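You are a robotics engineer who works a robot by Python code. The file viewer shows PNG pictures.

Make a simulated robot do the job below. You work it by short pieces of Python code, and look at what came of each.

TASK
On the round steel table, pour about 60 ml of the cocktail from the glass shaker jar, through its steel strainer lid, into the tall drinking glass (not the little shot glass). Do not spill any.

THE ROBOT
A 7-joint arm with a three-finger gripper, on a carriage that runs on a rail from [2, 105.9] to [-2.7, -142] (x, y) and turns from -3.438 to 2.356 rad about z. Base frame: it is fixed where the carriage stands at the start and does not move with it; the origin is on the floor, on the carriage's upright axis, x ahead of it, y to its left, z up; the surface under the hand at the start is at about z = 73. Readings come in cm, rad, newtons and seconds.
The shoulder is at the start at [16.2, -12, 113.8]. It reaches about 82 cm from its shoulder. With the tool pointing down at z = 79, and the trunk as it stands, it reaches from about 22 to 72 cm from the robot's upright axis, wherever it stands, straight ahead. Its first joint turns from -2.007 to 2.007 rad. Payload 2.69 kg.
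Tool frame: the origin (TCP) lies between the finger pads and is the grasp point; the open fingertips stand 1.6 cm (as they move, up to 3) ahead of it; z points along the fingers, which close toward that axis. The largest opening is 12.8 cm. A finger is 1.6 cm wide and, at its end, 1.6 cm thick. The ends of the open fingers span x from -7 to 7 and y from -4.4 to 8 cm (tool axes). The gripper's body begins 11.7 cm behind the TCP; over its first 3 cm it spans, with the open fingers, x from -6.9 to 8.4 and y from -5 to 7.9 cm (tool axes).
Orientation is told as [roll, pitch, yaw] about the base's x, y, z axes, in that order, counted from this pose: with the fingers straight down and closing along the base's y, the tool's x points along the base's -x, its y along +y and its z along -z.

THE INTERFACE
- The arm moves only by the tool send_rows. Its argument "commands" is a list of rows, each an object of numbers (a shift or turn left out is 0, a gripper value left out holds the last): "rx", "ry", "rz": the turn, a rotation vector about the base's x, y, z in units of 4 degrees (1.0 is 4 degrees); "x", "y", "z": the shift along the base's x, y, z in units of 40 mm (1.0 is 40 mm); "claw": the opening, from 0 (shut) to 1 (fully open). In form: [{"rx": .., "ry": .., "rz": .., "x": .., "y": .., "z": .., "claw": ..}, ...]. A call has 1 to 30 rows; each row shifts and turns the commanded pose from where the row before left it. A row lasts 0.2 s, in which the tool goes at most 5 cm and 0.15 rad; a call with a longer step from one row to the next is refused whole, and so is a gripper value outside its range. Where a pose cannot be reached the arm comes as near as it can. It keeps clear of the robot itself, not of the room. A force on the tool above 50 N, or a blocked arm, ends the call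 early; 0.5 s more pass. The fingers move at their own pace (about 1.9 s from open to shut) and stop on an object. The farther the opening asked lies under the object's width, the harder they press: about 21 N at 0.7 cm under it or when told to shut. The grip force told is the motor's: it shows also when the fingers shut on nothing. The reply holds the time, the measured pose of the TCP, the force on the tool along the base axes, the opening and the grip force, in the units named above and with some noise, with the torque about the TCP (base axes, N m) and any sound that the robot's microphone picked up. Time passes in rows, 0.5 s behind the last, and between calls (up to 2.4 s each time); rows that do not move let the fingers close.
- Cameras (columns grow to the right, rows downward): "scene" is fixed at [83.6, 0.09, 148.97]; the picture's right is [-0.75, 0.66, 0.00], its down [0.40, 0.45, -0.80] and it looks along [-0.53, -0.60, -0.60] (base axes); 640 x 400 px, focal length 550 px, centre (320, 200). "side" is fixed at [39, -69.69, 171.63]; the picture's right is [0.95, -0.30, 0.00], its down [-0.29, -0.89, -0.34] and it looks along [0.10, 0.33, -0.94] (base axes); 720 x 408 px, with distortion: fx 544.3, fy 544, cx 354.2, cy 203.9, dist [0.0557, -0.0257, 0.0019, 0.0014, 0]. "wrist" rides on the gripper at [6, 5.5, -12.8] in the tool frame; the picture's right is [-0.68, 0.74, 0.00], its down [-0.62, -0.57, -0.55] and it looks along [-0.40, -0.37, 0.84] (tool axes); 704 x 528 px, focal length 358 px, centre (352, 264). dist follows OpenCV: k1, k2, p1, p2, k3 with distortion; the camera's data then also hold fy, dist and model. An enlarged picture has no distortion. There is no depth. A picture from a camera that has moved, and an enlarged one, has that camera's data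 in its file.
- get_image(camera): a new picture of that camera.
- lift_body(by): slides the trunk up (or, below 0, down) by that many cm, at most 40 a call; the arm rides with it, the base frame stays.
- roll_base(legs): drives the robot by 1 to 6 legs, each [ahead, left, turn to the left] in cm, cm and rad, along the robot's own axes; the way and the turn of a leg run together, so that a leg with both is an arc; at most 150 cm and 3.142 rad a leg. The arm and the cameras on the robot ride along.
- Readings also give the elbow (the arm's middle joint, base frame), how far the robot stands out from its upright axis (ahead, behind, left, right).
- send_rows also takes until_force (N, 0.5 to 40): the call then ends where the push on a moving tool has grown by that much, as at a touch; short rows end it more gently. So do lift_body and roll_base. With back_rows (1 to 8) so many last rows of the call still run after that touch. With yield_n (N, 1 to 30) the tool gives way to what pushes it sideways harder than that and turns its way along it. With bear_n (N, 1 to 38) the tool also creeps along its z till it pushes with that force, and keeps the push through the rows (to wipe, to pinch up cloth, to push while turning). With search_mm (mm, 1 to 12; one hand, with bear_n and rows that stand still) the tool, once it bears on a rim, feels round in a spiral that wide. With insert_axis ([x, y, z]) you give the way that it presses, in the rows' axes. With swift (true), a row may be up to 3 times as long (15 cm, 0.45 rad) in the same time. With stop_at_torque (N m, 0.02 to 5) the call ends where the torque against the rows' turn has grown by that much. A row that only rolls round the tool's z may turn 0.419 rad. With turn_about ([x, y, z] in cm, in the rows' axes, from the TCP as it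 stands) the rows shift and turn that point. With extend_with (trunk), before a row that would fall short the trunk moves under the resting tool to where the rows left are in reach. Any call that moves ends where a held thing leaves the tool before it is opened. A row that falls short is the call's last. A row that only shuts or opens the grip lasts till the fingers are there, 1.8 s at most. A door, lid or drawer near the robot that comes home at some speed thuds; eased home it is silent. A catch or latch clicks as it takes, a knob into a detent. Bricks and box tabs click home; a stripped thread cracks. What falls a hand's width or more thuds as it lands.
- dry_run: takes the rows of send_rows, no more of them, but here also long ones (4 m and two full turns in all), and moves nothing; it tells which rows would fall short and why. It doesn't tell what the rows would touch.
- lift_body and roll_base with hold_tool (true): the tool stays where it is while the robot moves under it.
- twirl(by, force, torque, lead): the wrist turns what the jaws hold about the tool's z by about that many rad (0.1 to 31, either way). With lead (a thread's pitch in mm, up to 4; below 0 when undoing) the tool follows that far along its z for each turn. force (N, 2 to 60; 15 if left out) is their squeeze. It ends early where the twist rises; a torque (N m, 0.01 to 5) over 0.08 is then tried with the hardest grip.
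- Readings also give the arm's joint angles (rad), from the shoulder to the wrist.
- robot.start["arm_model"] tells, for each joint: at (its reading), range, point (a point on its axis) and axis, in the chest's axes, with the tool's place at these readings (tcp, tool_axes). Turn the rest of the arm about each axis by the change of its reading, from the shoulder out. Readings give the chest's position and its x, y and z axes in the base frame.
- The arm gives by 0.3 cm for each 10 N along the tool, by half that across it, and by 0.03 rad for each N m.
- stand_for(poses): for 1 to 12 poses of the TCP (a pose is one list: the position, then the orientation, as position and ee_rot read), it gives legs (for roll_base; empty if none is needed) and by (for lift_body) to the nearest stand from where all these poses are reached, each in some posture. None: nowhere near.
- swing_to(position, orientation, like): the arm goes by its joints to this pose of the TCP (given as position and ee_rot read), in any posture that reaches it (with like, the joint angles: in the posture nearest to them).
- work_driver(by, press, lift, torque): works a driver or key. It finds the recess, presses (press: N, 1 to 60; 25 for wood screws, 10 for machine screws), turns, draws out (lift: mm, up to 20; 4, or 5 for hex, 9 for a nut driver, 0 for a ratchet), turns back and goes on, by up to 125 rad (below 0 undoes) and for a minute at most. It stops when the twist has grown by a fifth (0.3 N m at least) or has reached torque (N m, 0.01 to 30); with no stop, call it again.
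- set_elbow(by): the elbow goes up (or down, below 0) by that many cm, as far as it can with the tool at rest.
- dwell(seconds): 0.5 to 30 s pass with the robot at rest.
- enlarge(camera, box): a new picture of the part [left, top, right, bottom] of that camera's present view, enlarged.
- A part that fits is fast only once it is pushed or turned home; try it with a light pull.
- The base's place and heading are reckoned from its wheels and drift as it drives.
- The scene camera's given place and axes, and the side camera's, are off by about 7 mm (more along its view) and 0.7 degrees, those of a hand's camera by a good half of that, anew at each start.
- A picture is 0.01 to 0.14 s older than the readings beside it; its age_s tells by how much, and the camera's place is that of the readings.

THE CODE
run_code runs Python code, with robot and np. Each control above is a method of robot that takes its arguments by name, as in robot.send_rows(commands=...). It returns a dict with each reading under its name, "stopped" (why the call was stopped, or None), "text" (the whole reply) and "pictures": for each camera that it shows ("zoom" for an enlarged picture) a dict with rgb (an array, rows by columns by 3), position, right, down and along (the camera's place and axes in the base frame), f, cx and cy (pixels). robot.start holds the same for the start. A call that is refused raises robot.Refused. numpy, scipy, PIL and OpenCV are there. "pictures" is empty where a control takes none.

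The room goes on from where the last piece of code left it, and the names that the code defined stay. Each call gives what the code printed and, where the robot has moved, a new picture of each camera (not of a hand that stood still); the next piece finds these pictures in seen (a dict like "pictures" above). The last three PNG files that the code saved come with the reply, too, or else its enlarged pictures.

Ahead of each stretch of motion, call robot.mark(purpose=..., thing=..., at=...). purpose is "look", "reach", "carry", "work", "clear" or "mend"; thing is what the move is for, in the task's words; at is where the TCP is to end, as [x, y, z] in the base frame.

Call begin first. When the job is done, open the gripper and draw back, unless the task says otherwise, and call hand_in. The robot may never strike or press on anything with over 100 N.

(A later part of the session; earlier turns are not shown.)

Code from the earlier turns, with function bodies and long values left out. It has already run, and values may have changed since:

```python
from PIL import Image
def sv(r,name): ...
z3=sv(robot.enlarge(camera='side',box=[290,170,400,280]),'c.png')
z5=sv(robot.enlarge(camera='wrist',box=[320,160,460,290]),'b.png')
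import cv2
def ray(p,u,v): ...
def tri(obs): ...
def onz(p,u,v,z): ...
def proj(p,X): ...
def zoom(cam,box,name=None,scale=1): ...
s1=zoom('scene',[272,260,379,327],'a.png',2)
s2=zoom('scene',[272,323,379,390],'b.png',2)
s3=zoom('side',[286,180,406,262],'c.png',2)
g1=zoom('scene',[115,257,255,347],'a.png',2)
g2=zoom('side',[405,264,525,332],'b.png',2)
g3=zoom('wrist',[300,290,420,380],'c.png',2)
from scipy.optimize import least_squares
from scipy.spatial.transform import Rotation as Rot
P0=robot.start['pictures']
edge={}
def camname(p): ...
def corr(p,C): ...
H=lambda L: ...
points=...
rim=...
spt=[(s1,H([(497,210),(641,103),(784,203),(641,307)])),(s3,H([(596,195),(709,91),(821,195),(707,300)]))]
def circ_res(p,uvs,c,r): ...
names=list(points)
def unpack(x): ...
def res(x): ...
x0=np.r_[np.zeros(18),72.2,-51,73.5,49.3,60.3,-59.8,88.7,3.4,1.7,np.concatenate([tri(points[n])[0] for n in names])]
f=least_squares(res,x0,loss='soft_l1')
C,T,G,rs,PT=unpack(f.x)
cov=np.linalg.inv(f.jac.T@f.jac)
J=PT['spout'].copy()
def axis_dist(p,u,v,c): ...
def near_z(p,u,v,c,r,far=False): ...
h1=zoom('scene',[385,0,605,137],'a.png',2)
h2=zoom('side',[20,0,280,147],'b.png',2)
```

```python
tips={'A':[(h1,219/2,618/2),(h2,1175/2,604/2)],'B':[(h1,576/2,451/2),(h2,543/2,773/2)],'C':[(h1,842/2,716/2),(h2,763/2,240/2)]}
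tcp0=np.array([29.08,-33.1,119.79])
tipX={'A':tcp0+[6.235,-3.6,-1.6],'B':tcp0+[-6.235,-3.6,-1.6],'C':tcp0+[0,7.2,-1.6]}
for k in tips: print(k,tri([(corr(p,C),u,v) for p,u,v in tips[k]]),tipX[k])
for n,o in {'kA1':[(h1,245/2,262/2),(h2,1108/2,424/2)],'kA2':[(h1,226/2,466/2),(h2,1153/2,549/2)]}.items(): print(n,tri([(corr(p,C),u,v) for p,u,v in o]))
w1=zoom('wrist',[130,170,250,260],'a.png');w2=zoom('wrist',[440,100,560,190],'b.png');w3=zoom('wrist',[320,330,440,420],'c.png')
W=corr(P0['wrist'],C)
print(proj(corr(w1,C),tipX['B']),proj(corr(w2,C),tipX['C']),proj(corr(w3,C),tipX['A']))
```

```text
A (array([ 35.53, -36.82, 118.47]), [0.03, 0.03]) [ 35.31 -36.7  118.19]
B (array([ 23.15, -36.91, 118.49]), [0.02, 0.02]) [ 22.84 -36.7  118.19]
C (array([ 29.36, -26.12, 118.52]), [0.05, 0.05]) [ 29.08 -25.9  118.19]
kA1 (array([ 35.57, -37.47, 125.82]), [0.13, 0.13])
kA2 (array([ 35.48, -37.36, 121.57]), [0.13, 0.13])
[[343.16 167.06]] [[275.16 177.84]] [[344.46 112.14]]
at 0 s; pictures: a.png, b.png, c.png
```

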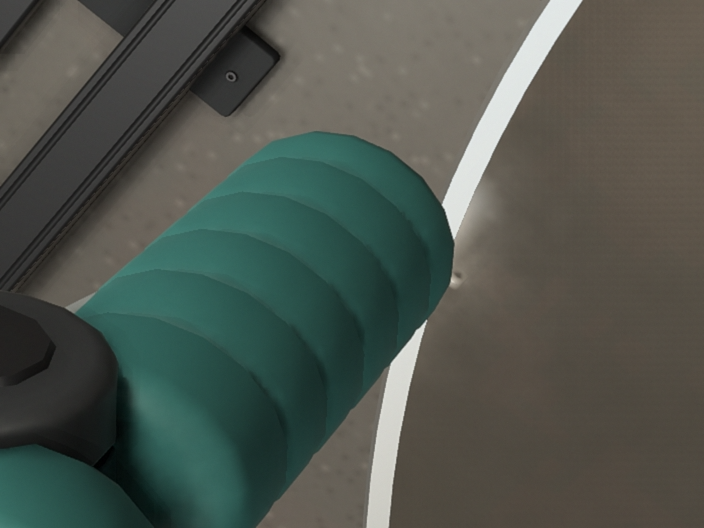

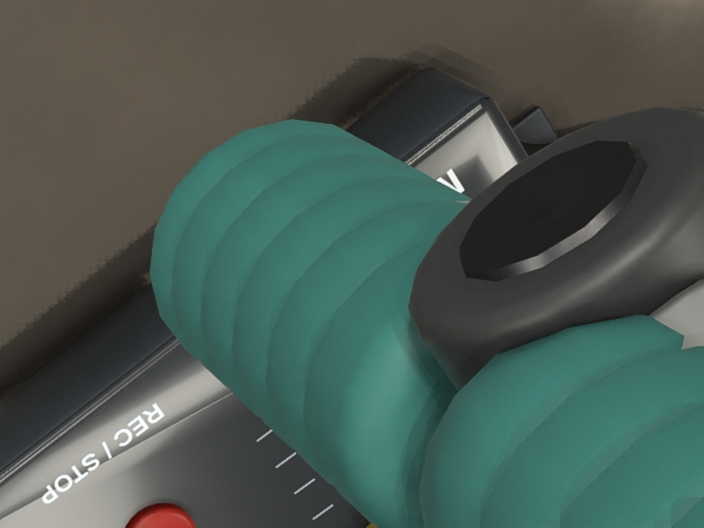

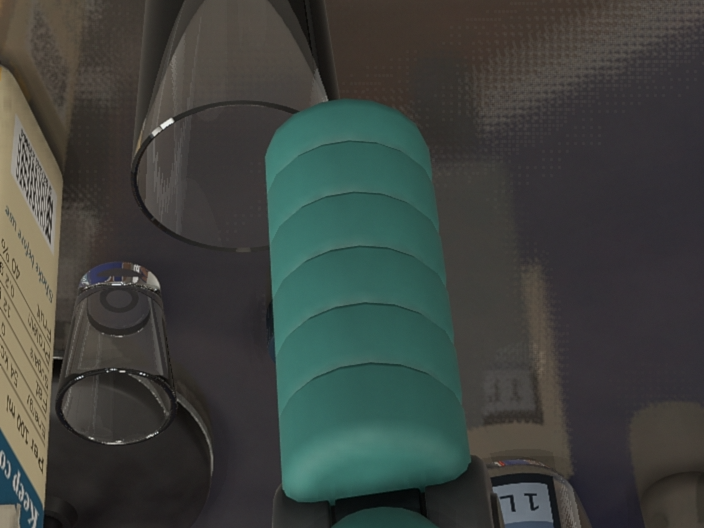

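```python
tips['B'].append((w1,362,205));tips['C'].append((w2,250,215));tips['A'].append((w3,347,155))
def res2(x):
    r=list(res(x[:-1]));C=unpack(x[:-1])[0]
    for k in tips:
        for p,u,v in tips[k]:
            o,d=ray(corr(p,C),u,v);e=tipX[k]+[0,0,x[-1]]-o;r+=list((e-d*(e@d))/.08)
    r.append((x[-1]-.1)/.15)
    return np.array(r)
f2=least_squares(res2,np.r_[f.x,0.1],loss='soft_l1');C,T,G,rs,PT=unpack(f2.x[:-1]);J=PT['spout'].copy()
print(f2.cost,f2.x[-1]);print({k:(v[:3],np.degrees(v[3:])) for k,v in C.items()});print('table',T,'glass',G,'rs',rs,PT)
cov=np.linalg.inv(f2.jac.T@f2.jac);print(np.sqrt(np.diag(cov))[18:30])
S,D,W=[corr(P0[k],C) for k in('scene','side','wrist')]
print('carton cap',tri([(S,101,195),(W,301,443)]))
print('shot',tri([(S,58,292),(D,587,392)]))
print('black cap',tri([(S,34,345),(D,601,354)]))
print('plant top',tri([(D,603,203),(W,510,425)]),'pot base',onz(D,548,180,73.2))
print('bottle base',onz(D,685,342,73.2),'mic base',onz(D,645,115,75),onz(S,10,298,75))
print('jar bottom',near_z(s2,630/2,721/2,J,4.45),near_z(s3,720/2,790/2,J,4.45))
r=robot.dwell(seconds=3);print(r['text'])
```

```text
15.473540718033782 0.12345304427505607
{'scene': (array([-0.23, -0.07, -0.63]), array([-0.25, -0.17, -0.52])), 'side': (array([-0.25,  0.29,  0.26]), array([ 0.07,  0.13, -0.67])), 'wrist': (array([ 0.05, -0.31, -0.14]), array([0.13, 0.01, 0.43]))}
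table [ 72.27 -50.48  72.99  49.43] glass [ 60.64 -59.93  88.08   3.38] rs 1.7164558874986506 {'spout': array([ 46.48, -41.37,  92.99]), 'led': array([ 55.09, -33.19,  77.36]), 'screw': array([ 58.85, -36.93,  73.44]), 'bar1': array([ 63.14, -73.45,  77.93]), 'bar2': array([ 63.14, -73.41,  74.98]), 'red': array([ 51.94, -28.46,  77.49])}
[0.31 0.23 0.33 0.27 0.18 0.18 0.23 0.02 0.02 0.11 0.09 0.19]
carton cap (array([ 63.54, -77.83,  95.18]), [0.09, 0.09])
shot (array([ 74.81, -78.59,  79.54]), [0.07, 0.07])
black cap (array([ 81.55, -74.23,  75.09]), [0.02, 0.02])
plant top (array([ 87.24, -50.27,  91.4 ]), [3.31, 3.31]) pot base [ 87.31 -41.84  73.2 ]
bottle base [ 97.05 -76.56  73.2 ] mic base [110.25 -35.07  75.  ] [ 81.24 -87.81  75.  ]
jar bottom 73.86 73.91
time_s: 3.0
position: [29.12, -33.12, 119.77]
ee_rot: [0.0, 0.0, -0.002]
wrist_force: [1.0, -0.1, 0.2]
mean force: [-0.02, -0.07, 0.0]
moment: [0.01, 0.02, 0.01]
finger_gap: 12.79
finger_force: 0.1
joint angles: [0.867, 0.159, -0.072, 1.66, -0.604, 1.887, -1.628]
elbow: [16.88, -13.42, 144.66]
trunk travel left (down, up): [-77.5, 21.5]
robot x, y, heading: [-0.18, 0.15, -0.001]
stands out: [37.1, 21.8, 127.2, 163.2]
chest position: [-0.0, 0.08, 115.8]
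chest axes: [[1.0, 0.0, 0.0], [0.0, 1.0, 0.0], [0.0, 0.0, 1.0]]
at 3 s; pictures: scene, wrist, side
```

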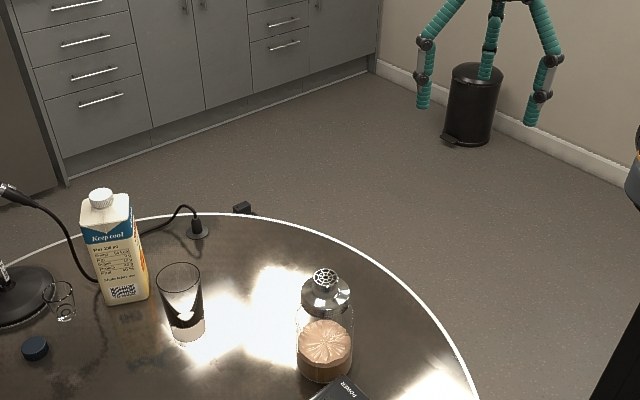

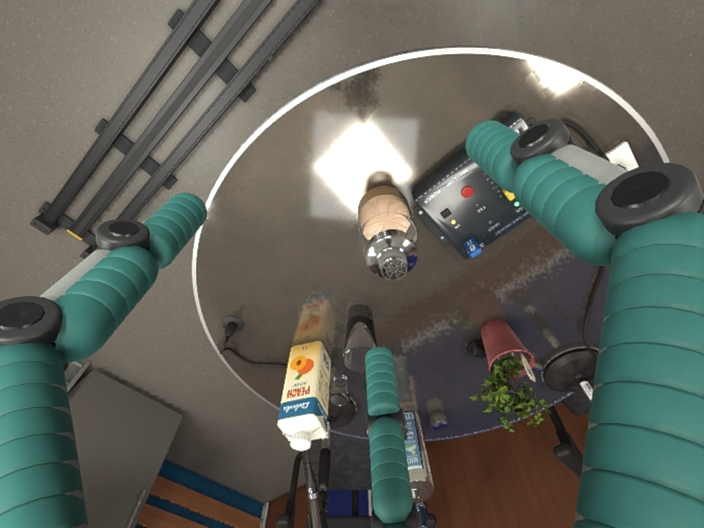

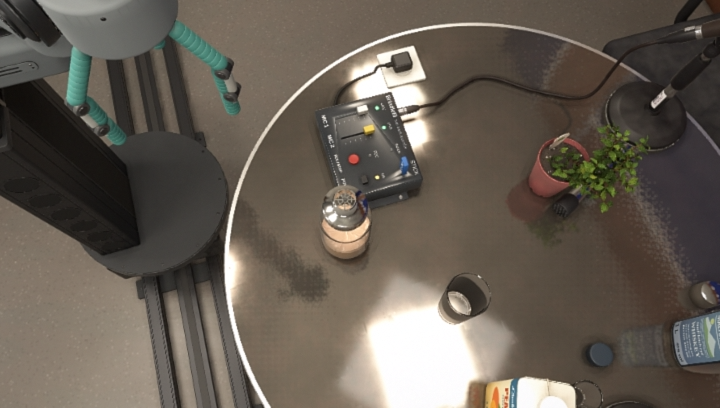

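```python
# liquid model
zs=np.linspace(0.7,20,400);rin=np.interp(zs,[0.7,12,13.3,14.3,15.2,17.2,17.8,20],[4.2,4.2,3.95,3.65,3.2,3.2,1.6,1.55])
def vol_keep(tilt,head=0):
    t=np.radians(tilt);h0=20*np.cos(t)-1.55*np.sin(t)+head
    d=(h0-zs*np.cos(t))/np.sin(t);d=np.clip(d/rin,-1,1)
    A=rin**2*(np.arccos(-d)+d*np.sqrt(1-d*d));return A.sum()*(zs[1]-zs[0])
print([(t,round(vol_keep(t))) for t in (80,84,86,88,89,90,91,92,93,94,95,96,98)])
print('liq',near_z(s2,630/2,536/2,J,4.2),near_z(s3,720/2,733/2,J,4.2),'foam',near_z(s2,630/2,483/2,J,4.2),'inner bottom',near_z(s2,630/2,706/2,J,4.1))
R0=np.diag([-1.,1,-1])
def Rtool(yaw,tilt,th):
    # tilt swings the fingers from straight down toward azimuth th
    ax=np.array([np.sin(th),-np.cos(th),0])
    return Rot.from_rotvec(ax*np.radians(tilt)).as_matrix()@Rot.from_euler('z',yaw).as_matrix()@R0
def eul(Rm): return Rot.from_matrix(Rm@R0.T).as_euler('xyz')
def Rof(e): return Rot.from_euler('xyz',e).as_matrix()@R0
def row(p0,Ra,p1,Rb,claw=None):
    d=(np.array(p1)-p0)/4;w=np.degrees(Rot.from_matrix(Rb@Ra.T).as_rotvec())/4
    r=dict(x=d[0],y=d[1],z=d[2],rx=w[0],ry=w[1],rz=w[2]);r={k:float(v) for k,v in r.items()}
    if claw is not None:r['claw']=float(claw)
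    return r
def rows_of(poses): return [row(*a[:2],*b) for a,b in zip(poses[:-1],poses[1:])]
pS=np.array([29.12,-33.12,119.77]);RS=Rof([0,0,-0.002])
GZ=85.5;L=J[2]-GZ
def pour_pose(th,tilt,hl=4.6,off=1.2):
    u=np.array([np.cos(th),np.sin(th),0]);Rm=Rtool(th-np.pi/2,tilt,th)
    lip=G[:3]+u*off+[0,0,hl]
    return lip-Rm@np.array([0,-1.6,-L]),Rm
for thd in (0,-15,-30):
    th=np.radians(thd);Rg=Rtool(th-np.pi/2,0,th)
    ps=[(pS,RS),(np.r_[J[:2],100],Rg),(np.r_[J[:2],GZ],Rg),(np.r_[J[:2],95],Rg),(np.array([57,-50,101]),Rtool(th-np.pi/2,40,th)),pour_pose(th,80,6),pour_pose(th,90),pour_pose(th,100)]
    print(thd,ps[-2][0],robot.dry_run(commands=rows_of(ps))['text'])
```

```text
[(80, 482), (84, 375), (86, 323), (88, 271), (89, 246), (90, 221), (91, 197), (92, 173), (93, 151), (94, 129), (95, 109), (96, 89), (98, 56)]
liq 77.52 76.99 foam 78.63 inner bottom 73.69
0 [ 69.32 -59.93  94.28] would fall short: row 5, 6, 7 (row 5: the arm can't take that pose from this posture; short by 3.8 cm and 0.157 rad; no clear posture reaches the last pose from here; it does with the tool turned by [0.087, 0.0, -0.524] rad about the base axes; with extend_with the robot looks for a place from which the rows are in reach)
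-15 [ 69.02 -62.18  94.28] would fall short: row 5, 6, 7 (row 5: the arm can't take that pose from this posture; short by 0.5 cm and 0.017 rad; the last pose is in reach with the trunk moved by -15.0 cm; with extend_with the robot looks for a place from which the rows are in reach)
-30 [ 68.16 -64.27  94.28] would fall short: row 7 (row 7: the arm can't take that pose from this posture; short by 0.5 cm and 0.087 rad; the last pose is in reach with the trunk moved by -5.0 cm; with extend_with the robot looks for a place from which the rows are in reach)
at 3 s; pictures: scene, wrist, side
```

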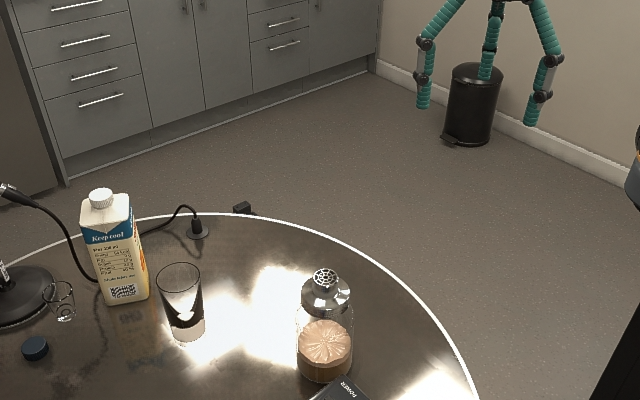

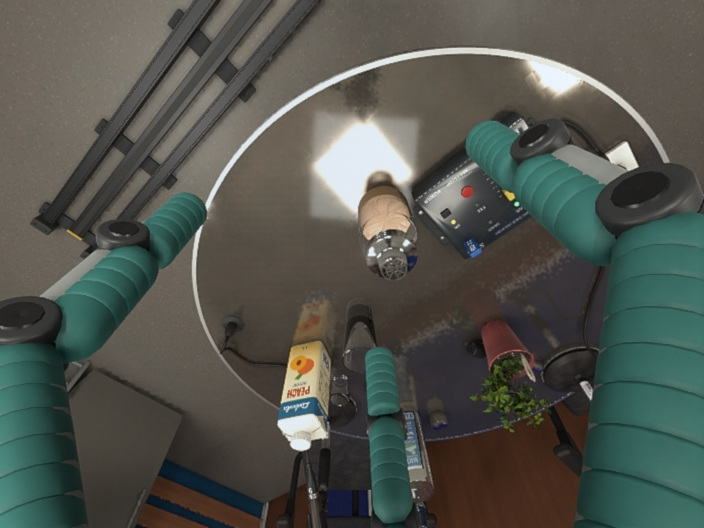

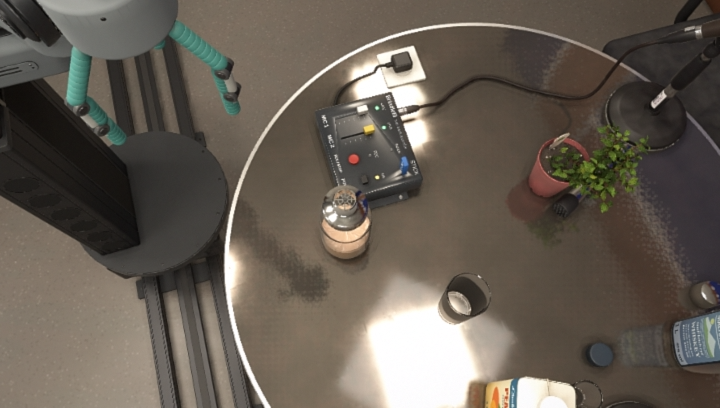

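```python
AM=robot.start['arm_model'];AT=np.array(AM['at']);RG=np.array(AM['range']);APT=np.array(AM['point']);AX=np.array(AM['axis']);AX/=np.linalg.norm(AX,axis=1)[:,None]
TA=np.array(AM['tool_axes']).T;TP=np.array(AM['tcp'])
def rv(a,t):
    K=np.array([[0,-a[2],a[1]],[a[2],0,-a[0]],[-a[1],a[0],0]]);return np.eye(3)+np.sin(t)*K+(1-np.cos(t))*K@K
def fk(q,ch):
    Rm=np.eye(3);t=np.array(ch,float);ps=[];ax=[]
    for i in range(7):
        ps.append(Rm@APT[i]+t);ax.append(Rm@AX[i])
        Ri=rv(AX[i],q[i]-AT[i]);t=t+Rm@(APT[i]-Ri@APT[i]);Rm=Rm@Ri
    p=Rm@TP+t;ps=np.array(ps);ax=np.array(ax)
    Jm=np.r_[np.cross(ax,p-ps).T/30,ax.T]
    return p,Rm@TA,Jm,ps
def ik(q,p,Rm,ch,it=25):
    q=q.copy()
    for _ in range(it):
        pp,RR,Jm,ps=fk(q,ch);e=np.r_[(p-pp)/30,Rot.from_matrix(Rm@RR.T).as_rotvec()]
        if np.linalg.norm(e)<1e-4:break
        q=np.clip(q+np.clip(Jm.T@np.linalg.solve(Jm@Jm.T+1e-4*np.eye(6),e),-.3,.3),RG[:,0],RG[:,1])
    return q,np.linalg.norm(e),np.linalg.svd(Jm)[1][-1],ps
from scipy.spatial.transform import Slerp
def dens(ps,n=10):
    out=[ps[0]]
    for a,b in zip(ps[:-1],ps[1:]):
        w=Rot.from_matrix(b[1]@a[1].T).as_rotvec()
        for s in np.linspace(0,1,n+1)[1:]: out.append((a[0]+(b[0]-a[0])*s,Rot.from_rotvec(w*s).as_matrix()@a[1]))
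    return out
ch0=np.array([0,.08,115.8])
def simul(ps,ch,q=AT,verbose=False,n=10):
    E=[];Q=[];SV=[]
    for i,(p,Rm) in enumerate(dens(ps,n)):
        q,e,sv_,pts=ik(q,p,Rm,ch);E.append(e);Q.append(q);SV.append(sv_)
        if verbose and i%n==0: print(i//n,q,round(e,4),round(sv_,3),'elbow',pts[3],'wrist',pts[5])
    Q=np.array(Q);return max(E),min(SV),np.minimum(Q-RG[:,0],RG[:,1]-Q).min(0),np.abs(np.diff(Q,axis=0)).max()
def plan(th,sh):
    Rg=Rtool(th-np.pi/2,0,th)
    return [(pS+sh,RS),(np.r_[J[:2],100],Rg),(np.r_[J[:2],GZ],Rg),(np.r_[J[:2],93],Rg),(np.array([58,-48,98]),Rtool(th-np.pi/2,40,th)),pour_pose(th,80,6),pour_pose(th,90),pour_pose(th,98)]
for thd in (10,0,-15,-30):
  for dy in (0,-20,-40,-60):
    for dz in (0,-10,-18):
        sh=np.array([0,dy,dz]);e,s_,m,dq=simul(plan(np.radians(thd),sh),ch0+sh)
        if e<.002: print(thd,dy,dz,round(s_,3),m,round(dq,2))
```

```text
10 -20 0 0.157 [1.09 1.63 0.24 0.43 1.47 0.98 1.26] 0.23
10 -20 -10 0.226 [1.09 1.8  0.24 0.48 1.45 0.98 1.25] 0.21
10 -20 -18 0.253 [1.09 1.82 0.24 0.62 1.47 0.98 1.38] 0.19
10 -40 0 0.06 [1.09 1.09 0.13 0.07 1.13 0.83 0.86] 0.48
10 -40 -10 0.11 [1.09 1.8  0.11 0.05 0.97 0.63 0.54] 0.39
10 -40 -18 0.155 [1.09 1.83 0.1  0.16 1.06 0.77 0.74] 0.28
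0 -20 0 0.127 [1.09 1.39 0.24 0.39 1.29 0.98 1.22] 0.24
0 -20 -10 0.183 [1.09 1.69 0.24 0.49 1.25 0.98 1.17] 0.22
0 -20 -18 0.217 [1.09 1.69 0.24 0.63 1.27 0.98 1.31] 0.2
0 -40 -18 0.074 [1.09 1.79 0.11 0.09 0.76 0.68 0.63] 0.57
-15 0 -10 0.069 [1.09 1.57 0.24 0.23 1.07 0.98 1.38] 0.22
-15 0 -18 0.057 [1.09 1.39 0.24 0.09 1.25 0.44 1.38] 0.23
-15 -20 0 0.087 [1.09 0.94 0.24 0.36 1.02 0.98 1.34] 0.33
-15 -20 -10 0.111 [1.09 1.41 0.24 0.39 0.93 0.98 1.12] 0.36
-15 -20 -18 0.137 [1.09 1.5  0.24 0.52 0.92 0.98 1.21] 0.29
-15 -40 -18 0.121 [1.09 1.71 0.11 0.06 1.96 0.63 0.63] 0.3
-30 0 -10 0.163 [1.09 1.27 0.24 0.07 0.86 0.98 1.38] 0.24
-30 0 -18 0.057 [1.09 1.15 0.24 0.   1.06 0.43 1.38] 0.23
-30 -20 0 0.037 [0.85 0.33 0.24 0.14 0.64 0.98 1.38] 0.46
-30 -20 -10 0.056 [0.49 1.27 0.24 0.3  1.86 0.98 0.98] 0.77
-30 -20 -18 0.042 [0.31 1.07 0.24 0.41 1.64 0.98 1.13] 0.71
at 3 s; pictures: none, as the robot has not moved
```

```python
o1=zoom('wrist',[240,330,600,528],'a.png',1.6);o2=zoom('side',[440,100,720,408],'b.png',2)
def green(p):
    a=p['rgb'].astype(int);m=((a[...,1]>a[...,2]+22)&(a[...,1]>a[...,0]+5)).astype(np.uint8);return cv2.dilate(m,np.ones((3,3),np.uint8))
gx,gy,gz=np.meshgrid(np.arange(70,110,.7),np.arange(-70,-25,.7),np.arange(75,110,.7));V=np.stack([gx,gy,gz],-1).reshape(-1,3)
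ok=np.ones(len(V),bool)
for p in (D,W):
    m=green(p);uv=proj(p,V).astype(int);ins=(uv[:,0]>=0)&(uv[:,0]<m.shape[1])&(uv[:,1]>=0)&(uv[:,1]<m.shape[0])
    k=np.zeros(len(V),bool);k[ins]=m[uv[ins,1],uv[ins,0]]>0;ok&=k
PL=V[ok];print(len(PL),PL.min(0),PL.max(0))
for z in range(76,104,3):
    s=PL[(PL[:,2]>=z)&(PL[:,2]<z+3)]
    if len(s):print(z,s.min(0)[:2],s.max(0)[:2])
print('mic plug',tri([(S,30,203),(W,309,470)]))
```

```text
2935 [ 77.7 -53.2  75. ] [102.9 -40.6  99.5]
76 [ 90.3 -49.7] [102.9 -42. ]
79 [ 86.8 -51.1] [102.2 -40.6]
82 [ 83.3 -53.2] [102.2 -40.6]
85 [ 81.2 -53.2] [100.1 -40.6]
88 [ 80.5 -51.8] [ 98.7 -40.6]
91 [ 78.4 -50.4] [ 94.5 -41.3]
94 [ 77.7 -48.3] [ 88.9 -42.7]
97 [ 78.4 -46.2] [ 81.2 -44.8]
mic plug (array([ 72.79, -85.58,  93.78]), [0.06, 0.06])
at 3 s; pictures: a.png, b.png
```

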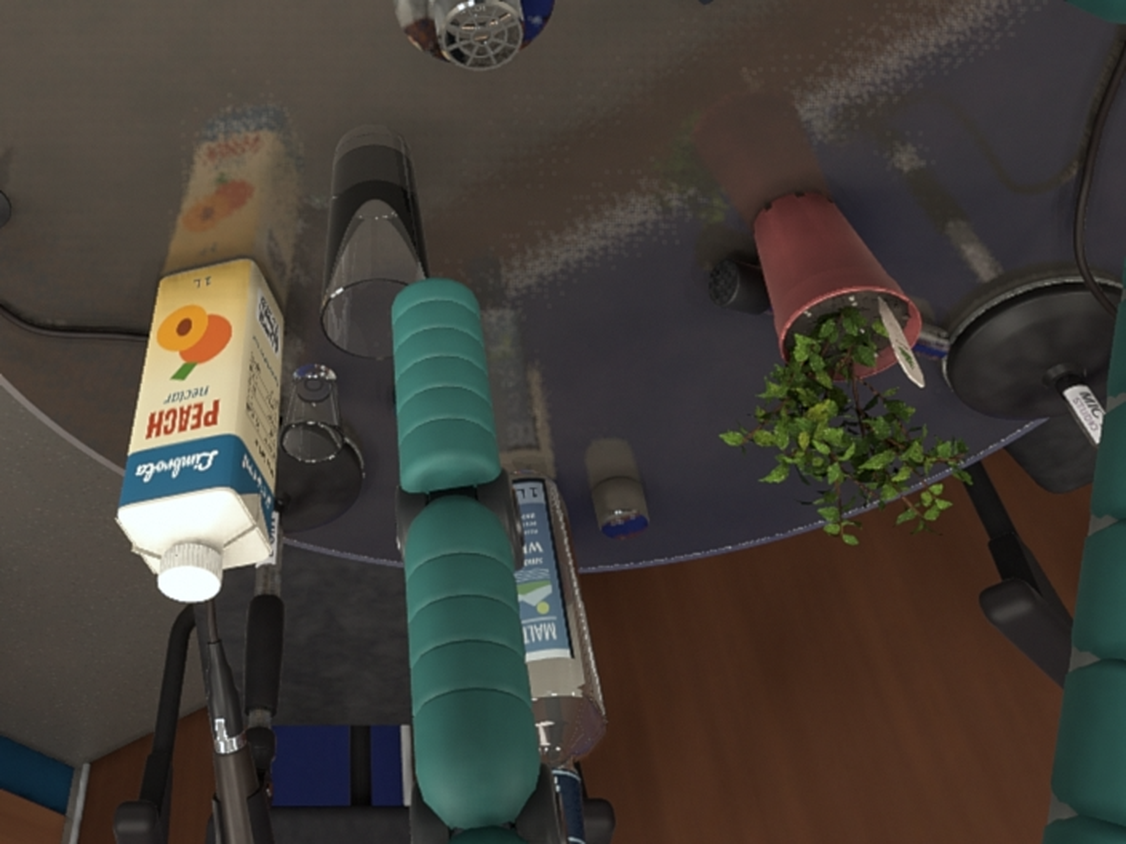

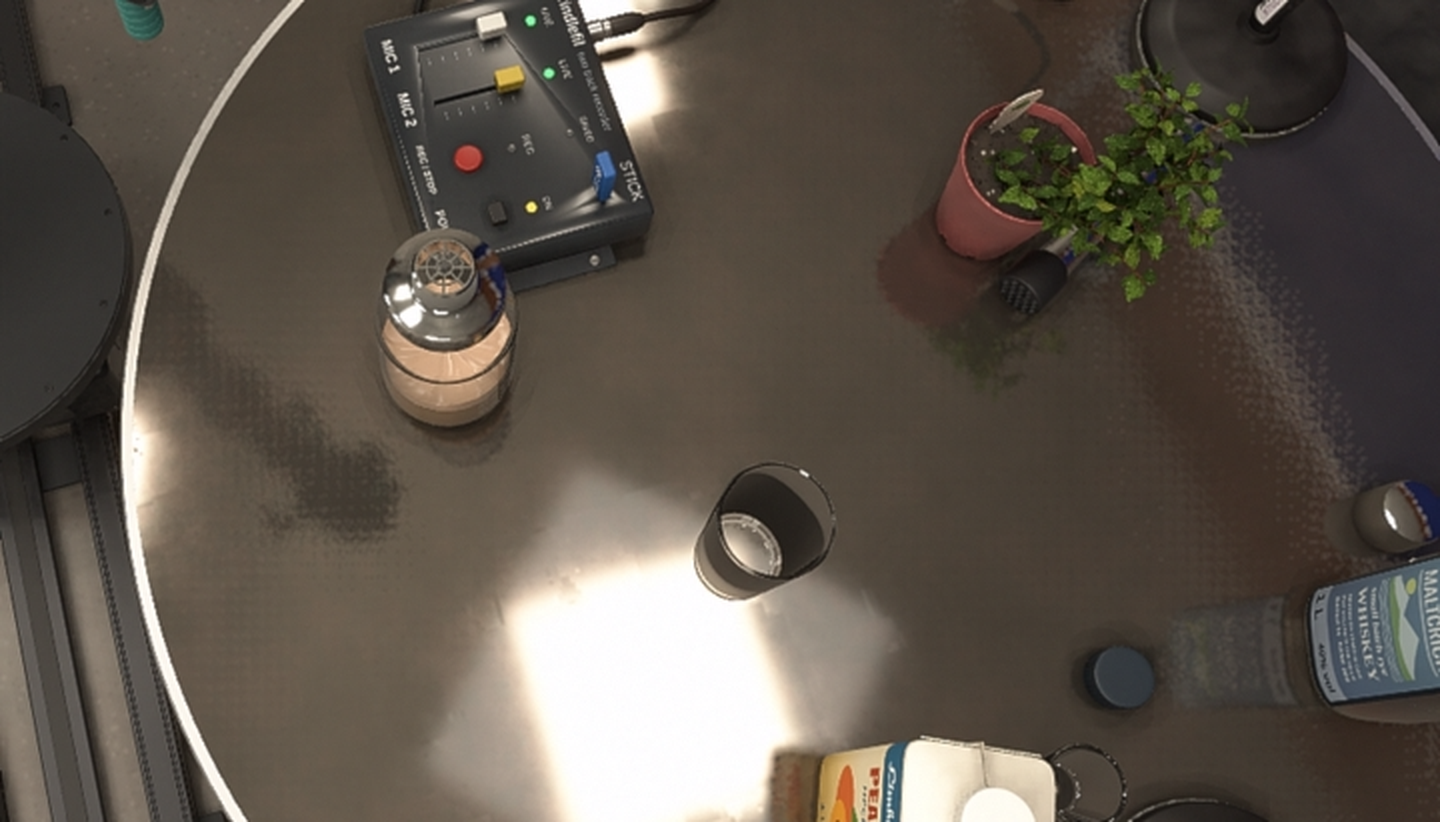

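```python
th=np.radians(-5);sh=np.array([-.4,-21,-12]);print(simul(plan(th,sh),ch0+sh,verbose=True))
robot.mark(purpose='reach',thing='glass shaker jar',at=[float(J[0]),float(J[1]),GZ])
r=robot.roll_base(legs=[[-0.4,-21,0]]);print(r['text'])
r=robot.lift_body(by=-12);print(r['text'])
```

```text
0 [ 0.87  0.16 -0.07  1.66 -0.6   1.88 -1.62] 0.0 0.282 elbow [ 16.56 -34.16 132.7 ] wrist [ 28.72 -54.12 135.77]
1 [ 0.14  0.49  0.16  1.72 -0.44  1.51  0.6 ] 0.0 0.295 elbow [ 27.58 -27.75 131.63] wrist [ 46.48 -41.37 128.  ]
2 [ 0.05  0.61  0.39  2.05 -0.21  0.82  0.78] 0.0 0.319 elbow [ 32.48 -30.46 129.02] wrist [ 46.48 -41.37 113.5 ]
3 [ 0.09  0.55  0.24  1.92 -0.32  1.16  0.7 ] 0.0 0.316 elbow [ 29.37 -28.51 130.89] wrist [ 46.48 -41.37 121.  ]
4 [ 0.28  0.55  0.17  2.08  0.81  0.64 -0.11] 0.0001 0.171 elbow [ 26.4  -31.46 131.48] wrist [ 40.07 -46.43 119.45]
5 [ 0.31  0.68  0.93  1.73  1.74  1.32 -1.52] 0.0 0.32 elbow [ 34.33 -46.67 118.24] wrist [ 41.98 -58.3   99.22]
6 [ 0.29  0.72  1.07  1.69  1.71  1.6  -1.74] 0.0 0.353 elbow [ 34.99 -48.12 114.58] wrist [ 41.39 -58.25  94.28]
7 [ 0.27  0.74  1.16  1.63  1.66  1.81 -1.86] 0.0 0.361 elbow [ 35.4  -48.68 112.11] wrist [ 41.37 -58.25  91.41]
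(np.float64(8.062421440880816e-05), np.float64(0.16107555697883888), array([1.09, 1.62, 0.24, 0.46, 1.12, 0.98, 1.14]), np.float64(0.2381227845194998))
time_s: 5.2
position: [28.48, -54.37, 119.87]
ee_rot: [-0.001, 0.0, -0.005]
wrist_force: [0.4, 0.7, 0.0]
moment: [-0.01, 0.04, -0.02]
finger_gap: 12.79
finger_force: 0.1
joint angles: [0.867, 0.159, -0.072, 1.66, -0.604, 1.887, -1.628]
elbow: [16.53, -34.4, 144.86]
trunk travel left (down, up): [-77.5, 21.5]
robot x, y, heading: [-0.6, -20.74, -0.006]
stands out: [37.1, 21.8, 148.2, 142.1]
chest position: [-0.36, -21.04, 115.75]
chest axes: [[1.0, -0.0033, 0.0001], [0.0033, 1.0, -0.0004], [-0.0001, 0.0004, 1.0]]
time_s: 7.2
position: [28.47, -54.32, 107.95]
ee_rot: [-0.003, 0.0, -0.005]
wrist_force: [-0.1, 0.0, 0.2]
moment: [0.02, 0.03, 0.01]
finger_gap: 12.79
finger_force: 0.1
joint angles: [0.867, 0.155, -0.072, 1.66, -0.604, 1.887, -1.627]
elbow: [16.86, -34.44, 133.02]
trunk travel left (down, up): [-65.5, 33.5]
robot x, y, heading: [-0.6, -20.76, -0.006]
stands out: [37.1, 21.9, 148.2, 142.1]
chest position: [-0.38, -21.06, 103.74]
chest axes: [[1.0, -0.0034, 0.0001], [0.0034, 1.0, 0.0], [-0.0001, 0.0, 1.0]]
at 7 s; pictures: scene, wrist, side
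```

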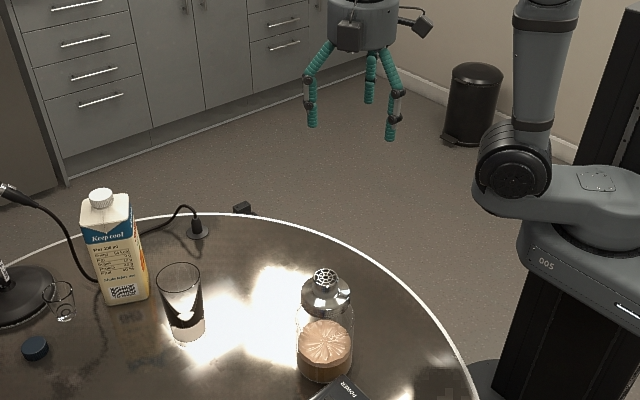

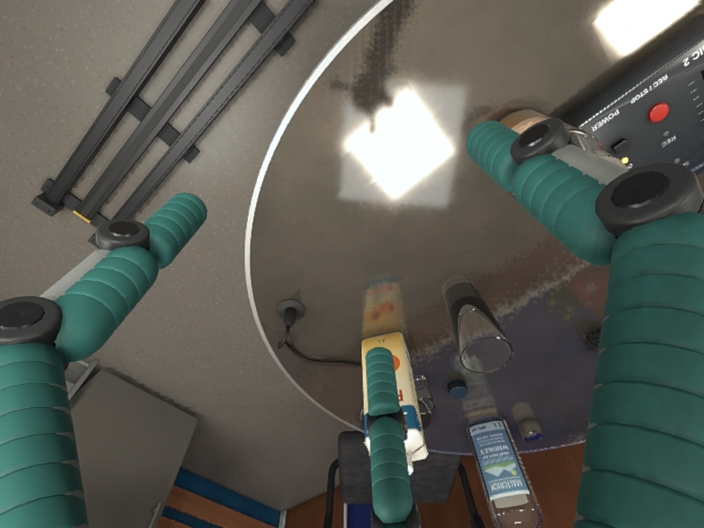

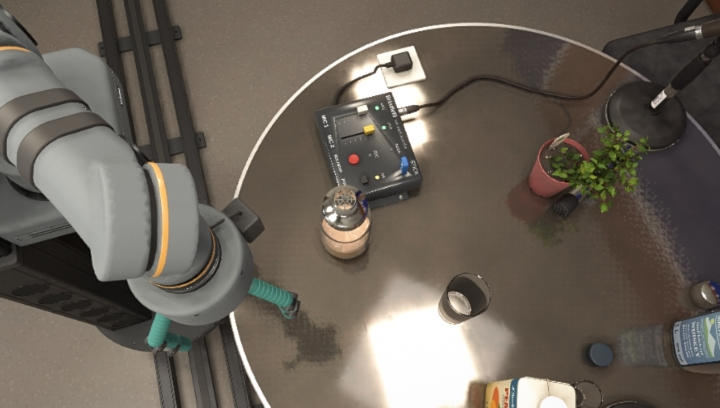

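```python
pc=np.array(r['position']);Rc=Rof(r['ee_rot'])
def tool2w(X,p=None,Rm=None): return (pc if p is None else p)+np.atleast_2d(X)@(Rc if Rm is None else Rm).T
TIP=np.array([[-6.235,-3.6,1.48],[6.235,-3.6,1.48],[0,7.2,1.48]])
def circ(r_,z,n=72): a=np.linspace(0,2*np.pi,n);return np.stack([r_*np.cos(a),r_*np.sin(a),np.full(n,z)],1)
def overlay(p,curves,name,scale=2,pts=None,cc=True):
    q=corr(p,C) if cc else p
    a=cv2.resize(p['rgb'],None,fx=scale,fy=scale,interpolation=cv2.INTER_CUBIC)
    for X in curves:
        for u,v in proj(q,X)*scale:
            if abs(u)<5000 and abs(v)<5000: cv2.circle(a,(int(u),int(v)),1,(255,0,0),-1)
    if pts is not None:
        for u,v in proj(q,pts)*scale: cv2.drawMarker(a,(int(u),int(v)),(255,255,0),cv2.MARKER_CROSS,14,1)
    Image.fromarray(a).save(name)
h3=zoom('scene',[250,0,490,150])
overlay(h3,[tool2w(circ(5,-11.7))]+[tool2w(circ(.8,0,24)+t) for t in TIP],'a.png',pts=tool2w(TIP))
h4=zoom('side',[110,190,340,370])
overlay(h4,[tool2w(circ(.8,0,24)+t) for t in TIP],'b.png',pts=tool2w(TIP))
h5=zoom('wrist',[420,265,560,385])
overlay(h5,[circ(G[3],G[2])+[G[0],G[1],0]],'c.png',scale=1.5)
```

```text
at 7 s; pictures: a.png, b.png, c.png
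```

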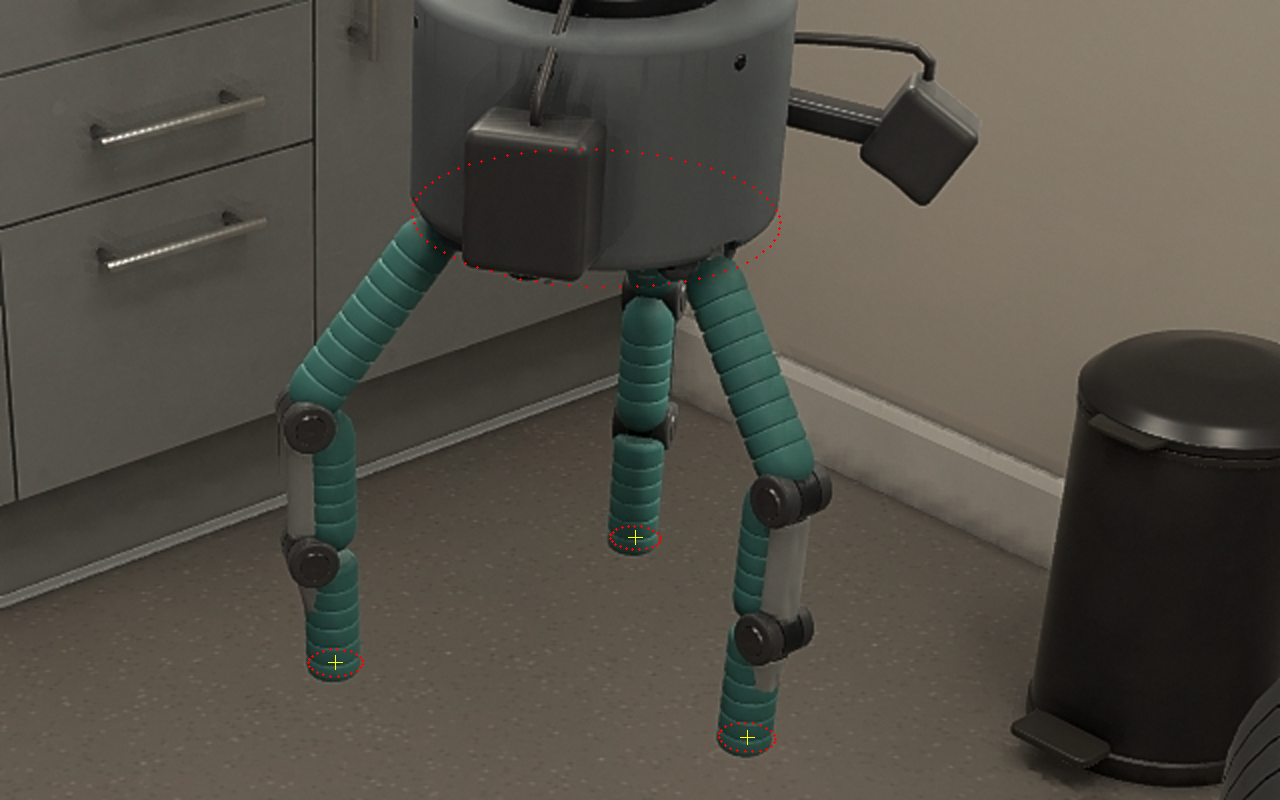

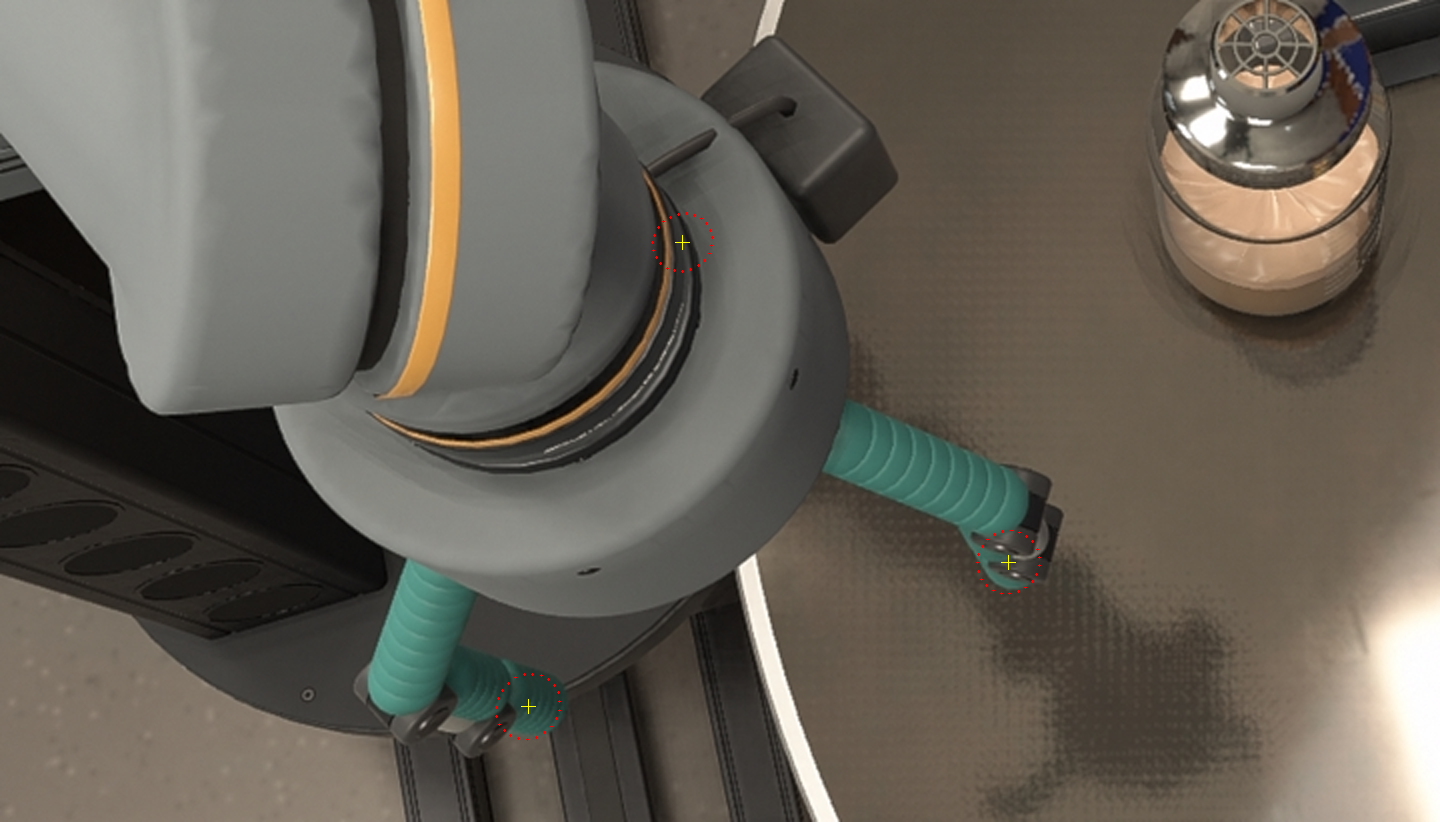

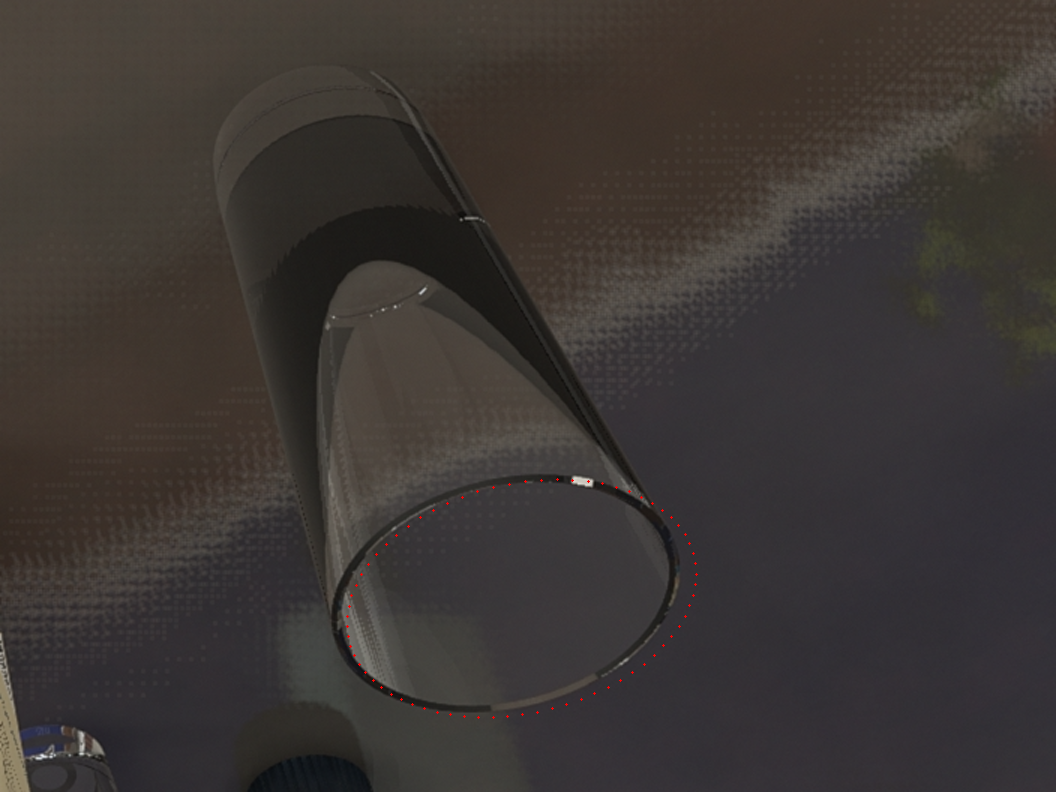

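```python
def ease(s): return s*s*(3-2*s)
def sl(Ra,Rb,s): return Rot.from_rotvec(Rot.from_matrix(Rb@Ra.T).as_rotvec()*s).as_matrix()@Ra
def check(rows):
    a=max(np.linalg.norm([x['x'],x['y'],x['z']])*4 for x in rows);b=max(np.linalg.norm([x['rx'],x['ry'],x['rz']])*4 for x in rows);return len(rows),round(a,2),round(b,2)
Rg=Rtool(th-np.pi/2,0,th);pg=np.r_[J[:2],GZ]
N=26;ps=[]
for s in np.linspace(0,1,N+1):
    a=ease(min(1,s/.68));b=ease(s)
    zz=pc[2]+(GZ-pc[2])*ease(s**1.55)
    ps.append((np.r_[pc[:2]+(pg[:2]-pc[:2])*a,zz],sl(Rc,Rg,a)))
for p,_ in ps[::2]: print(p,end=' ')
rows=rows_of(ps);print(check(rows))
seq=[ps[0],ps[9],ps[18],ps[-1]]+plan(th,sh)[3:]
print(robot.dry_run(commands=rows_of(seq))['text'])
```

```text
[ 28.47 -54.32 107.95] [ 29.11 -53.86 107.93] [ 30.82 -52.63 107.75] [ 33.28 -50.86 107.28] [ 36.19 -48.76 106.39] [ 39.24 -46.58 105.  ] [ 42.1  -44.52 103.05] [ 44.46 -42.82 100.59] [ 46.02 -41.69  97.69] [ 46.48 -41.37  94.53] [ 46.48 -41.37  91.34] [ 46.48 -41.37  88.47] [ 46.48 -41.37  86.35] [ 46.48 -41.37  85.5 ] (26, np.float64(2.03), np.float64(8.02))
every row is in reach
at 7 s; pictures: scene, wrist, side
```

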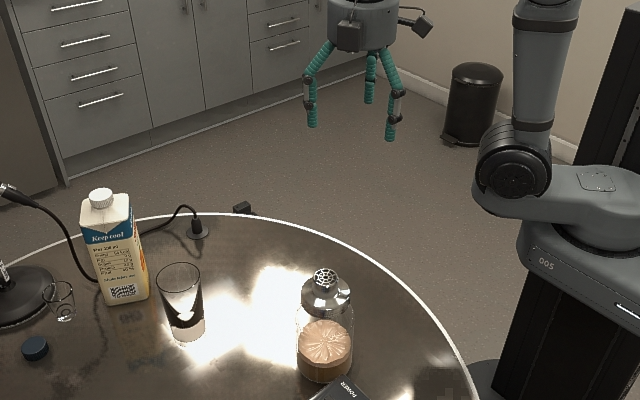

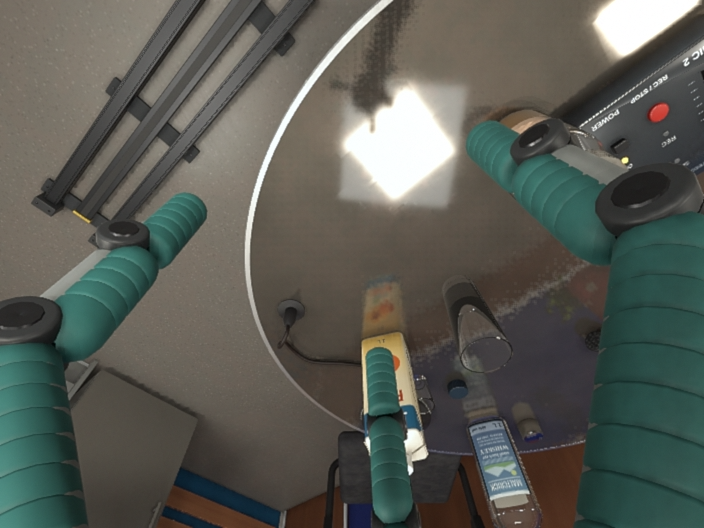

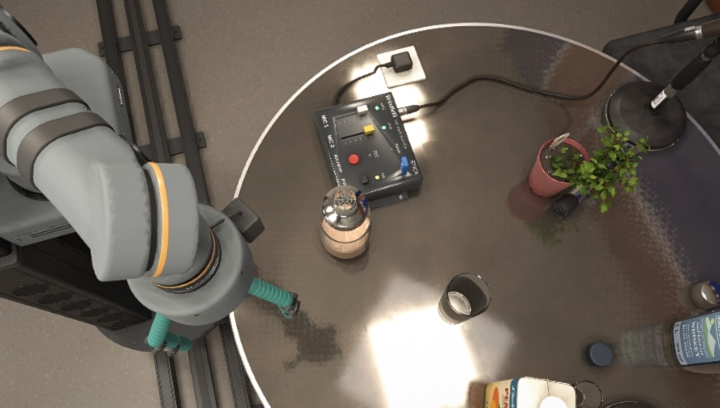

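```python
robot.mark(purpose='reach',thing='glass shaker jar',at=[float(v) for v in pg])
r=robot.send_rows(commands=rows);print(r['text'])
cmd=(pg.copy(),Rg.copy())
pc=np.array(r['position']);Rc=Rof(r['ee_rot'])
JC=np.array([J[0],J[1],0])
jar=[circ(1.72,93)+JC,circ(3.65,90)+JC,circ(3.65,88.2)+JC,circ(4.5,85)+JC,circ(4.5,73.6)+JC]
w=robot.get_image(camera='wrist')['pictures']['wrist'];overlay(w,jar,'a.png',1.6)
h=zoom('scene',[200,210,460,400]);overlay(h,jar+[tool2w(circ(.8,0,24)+t) for t in TIP],'b.png',pts=tool2w(TIP))
```

```text
time_s: 12.8
position: [46.64, -41.38, 85.35]
ee_rot: [0.003, -0.004, -1.656]
wrist_force: [-0.7, 0.1, 0.0]
moment: [-0.02, -0.03, 0.0]
finger_gap: 12.79
finger_force: 0.0
joint angles: [0.045, 0.607, 0.389, 2.056, -0.211, 0.803, 0.792]
elbow: [32.45, -30.63, 129.25]
joints allow a turn about the tool's z of: [2.269, -4.189]
trunk travel left (down, up): [-65.5, 33.5]
robot x, y, heading: [-0.6, -20.76, -0.006]
stands out: [55.8, 21.9, 148.2, 142.1]
chest position: [-0.39, -21.06, 103.74]
chest axes: [[1.0, -0.0034, 0.0001], [0.0034, 1.0, 0.0], [-0.0001, 0.0, 1.0]]
at 13 s; pictures: scene, wrist, side, a.png, b.png
```

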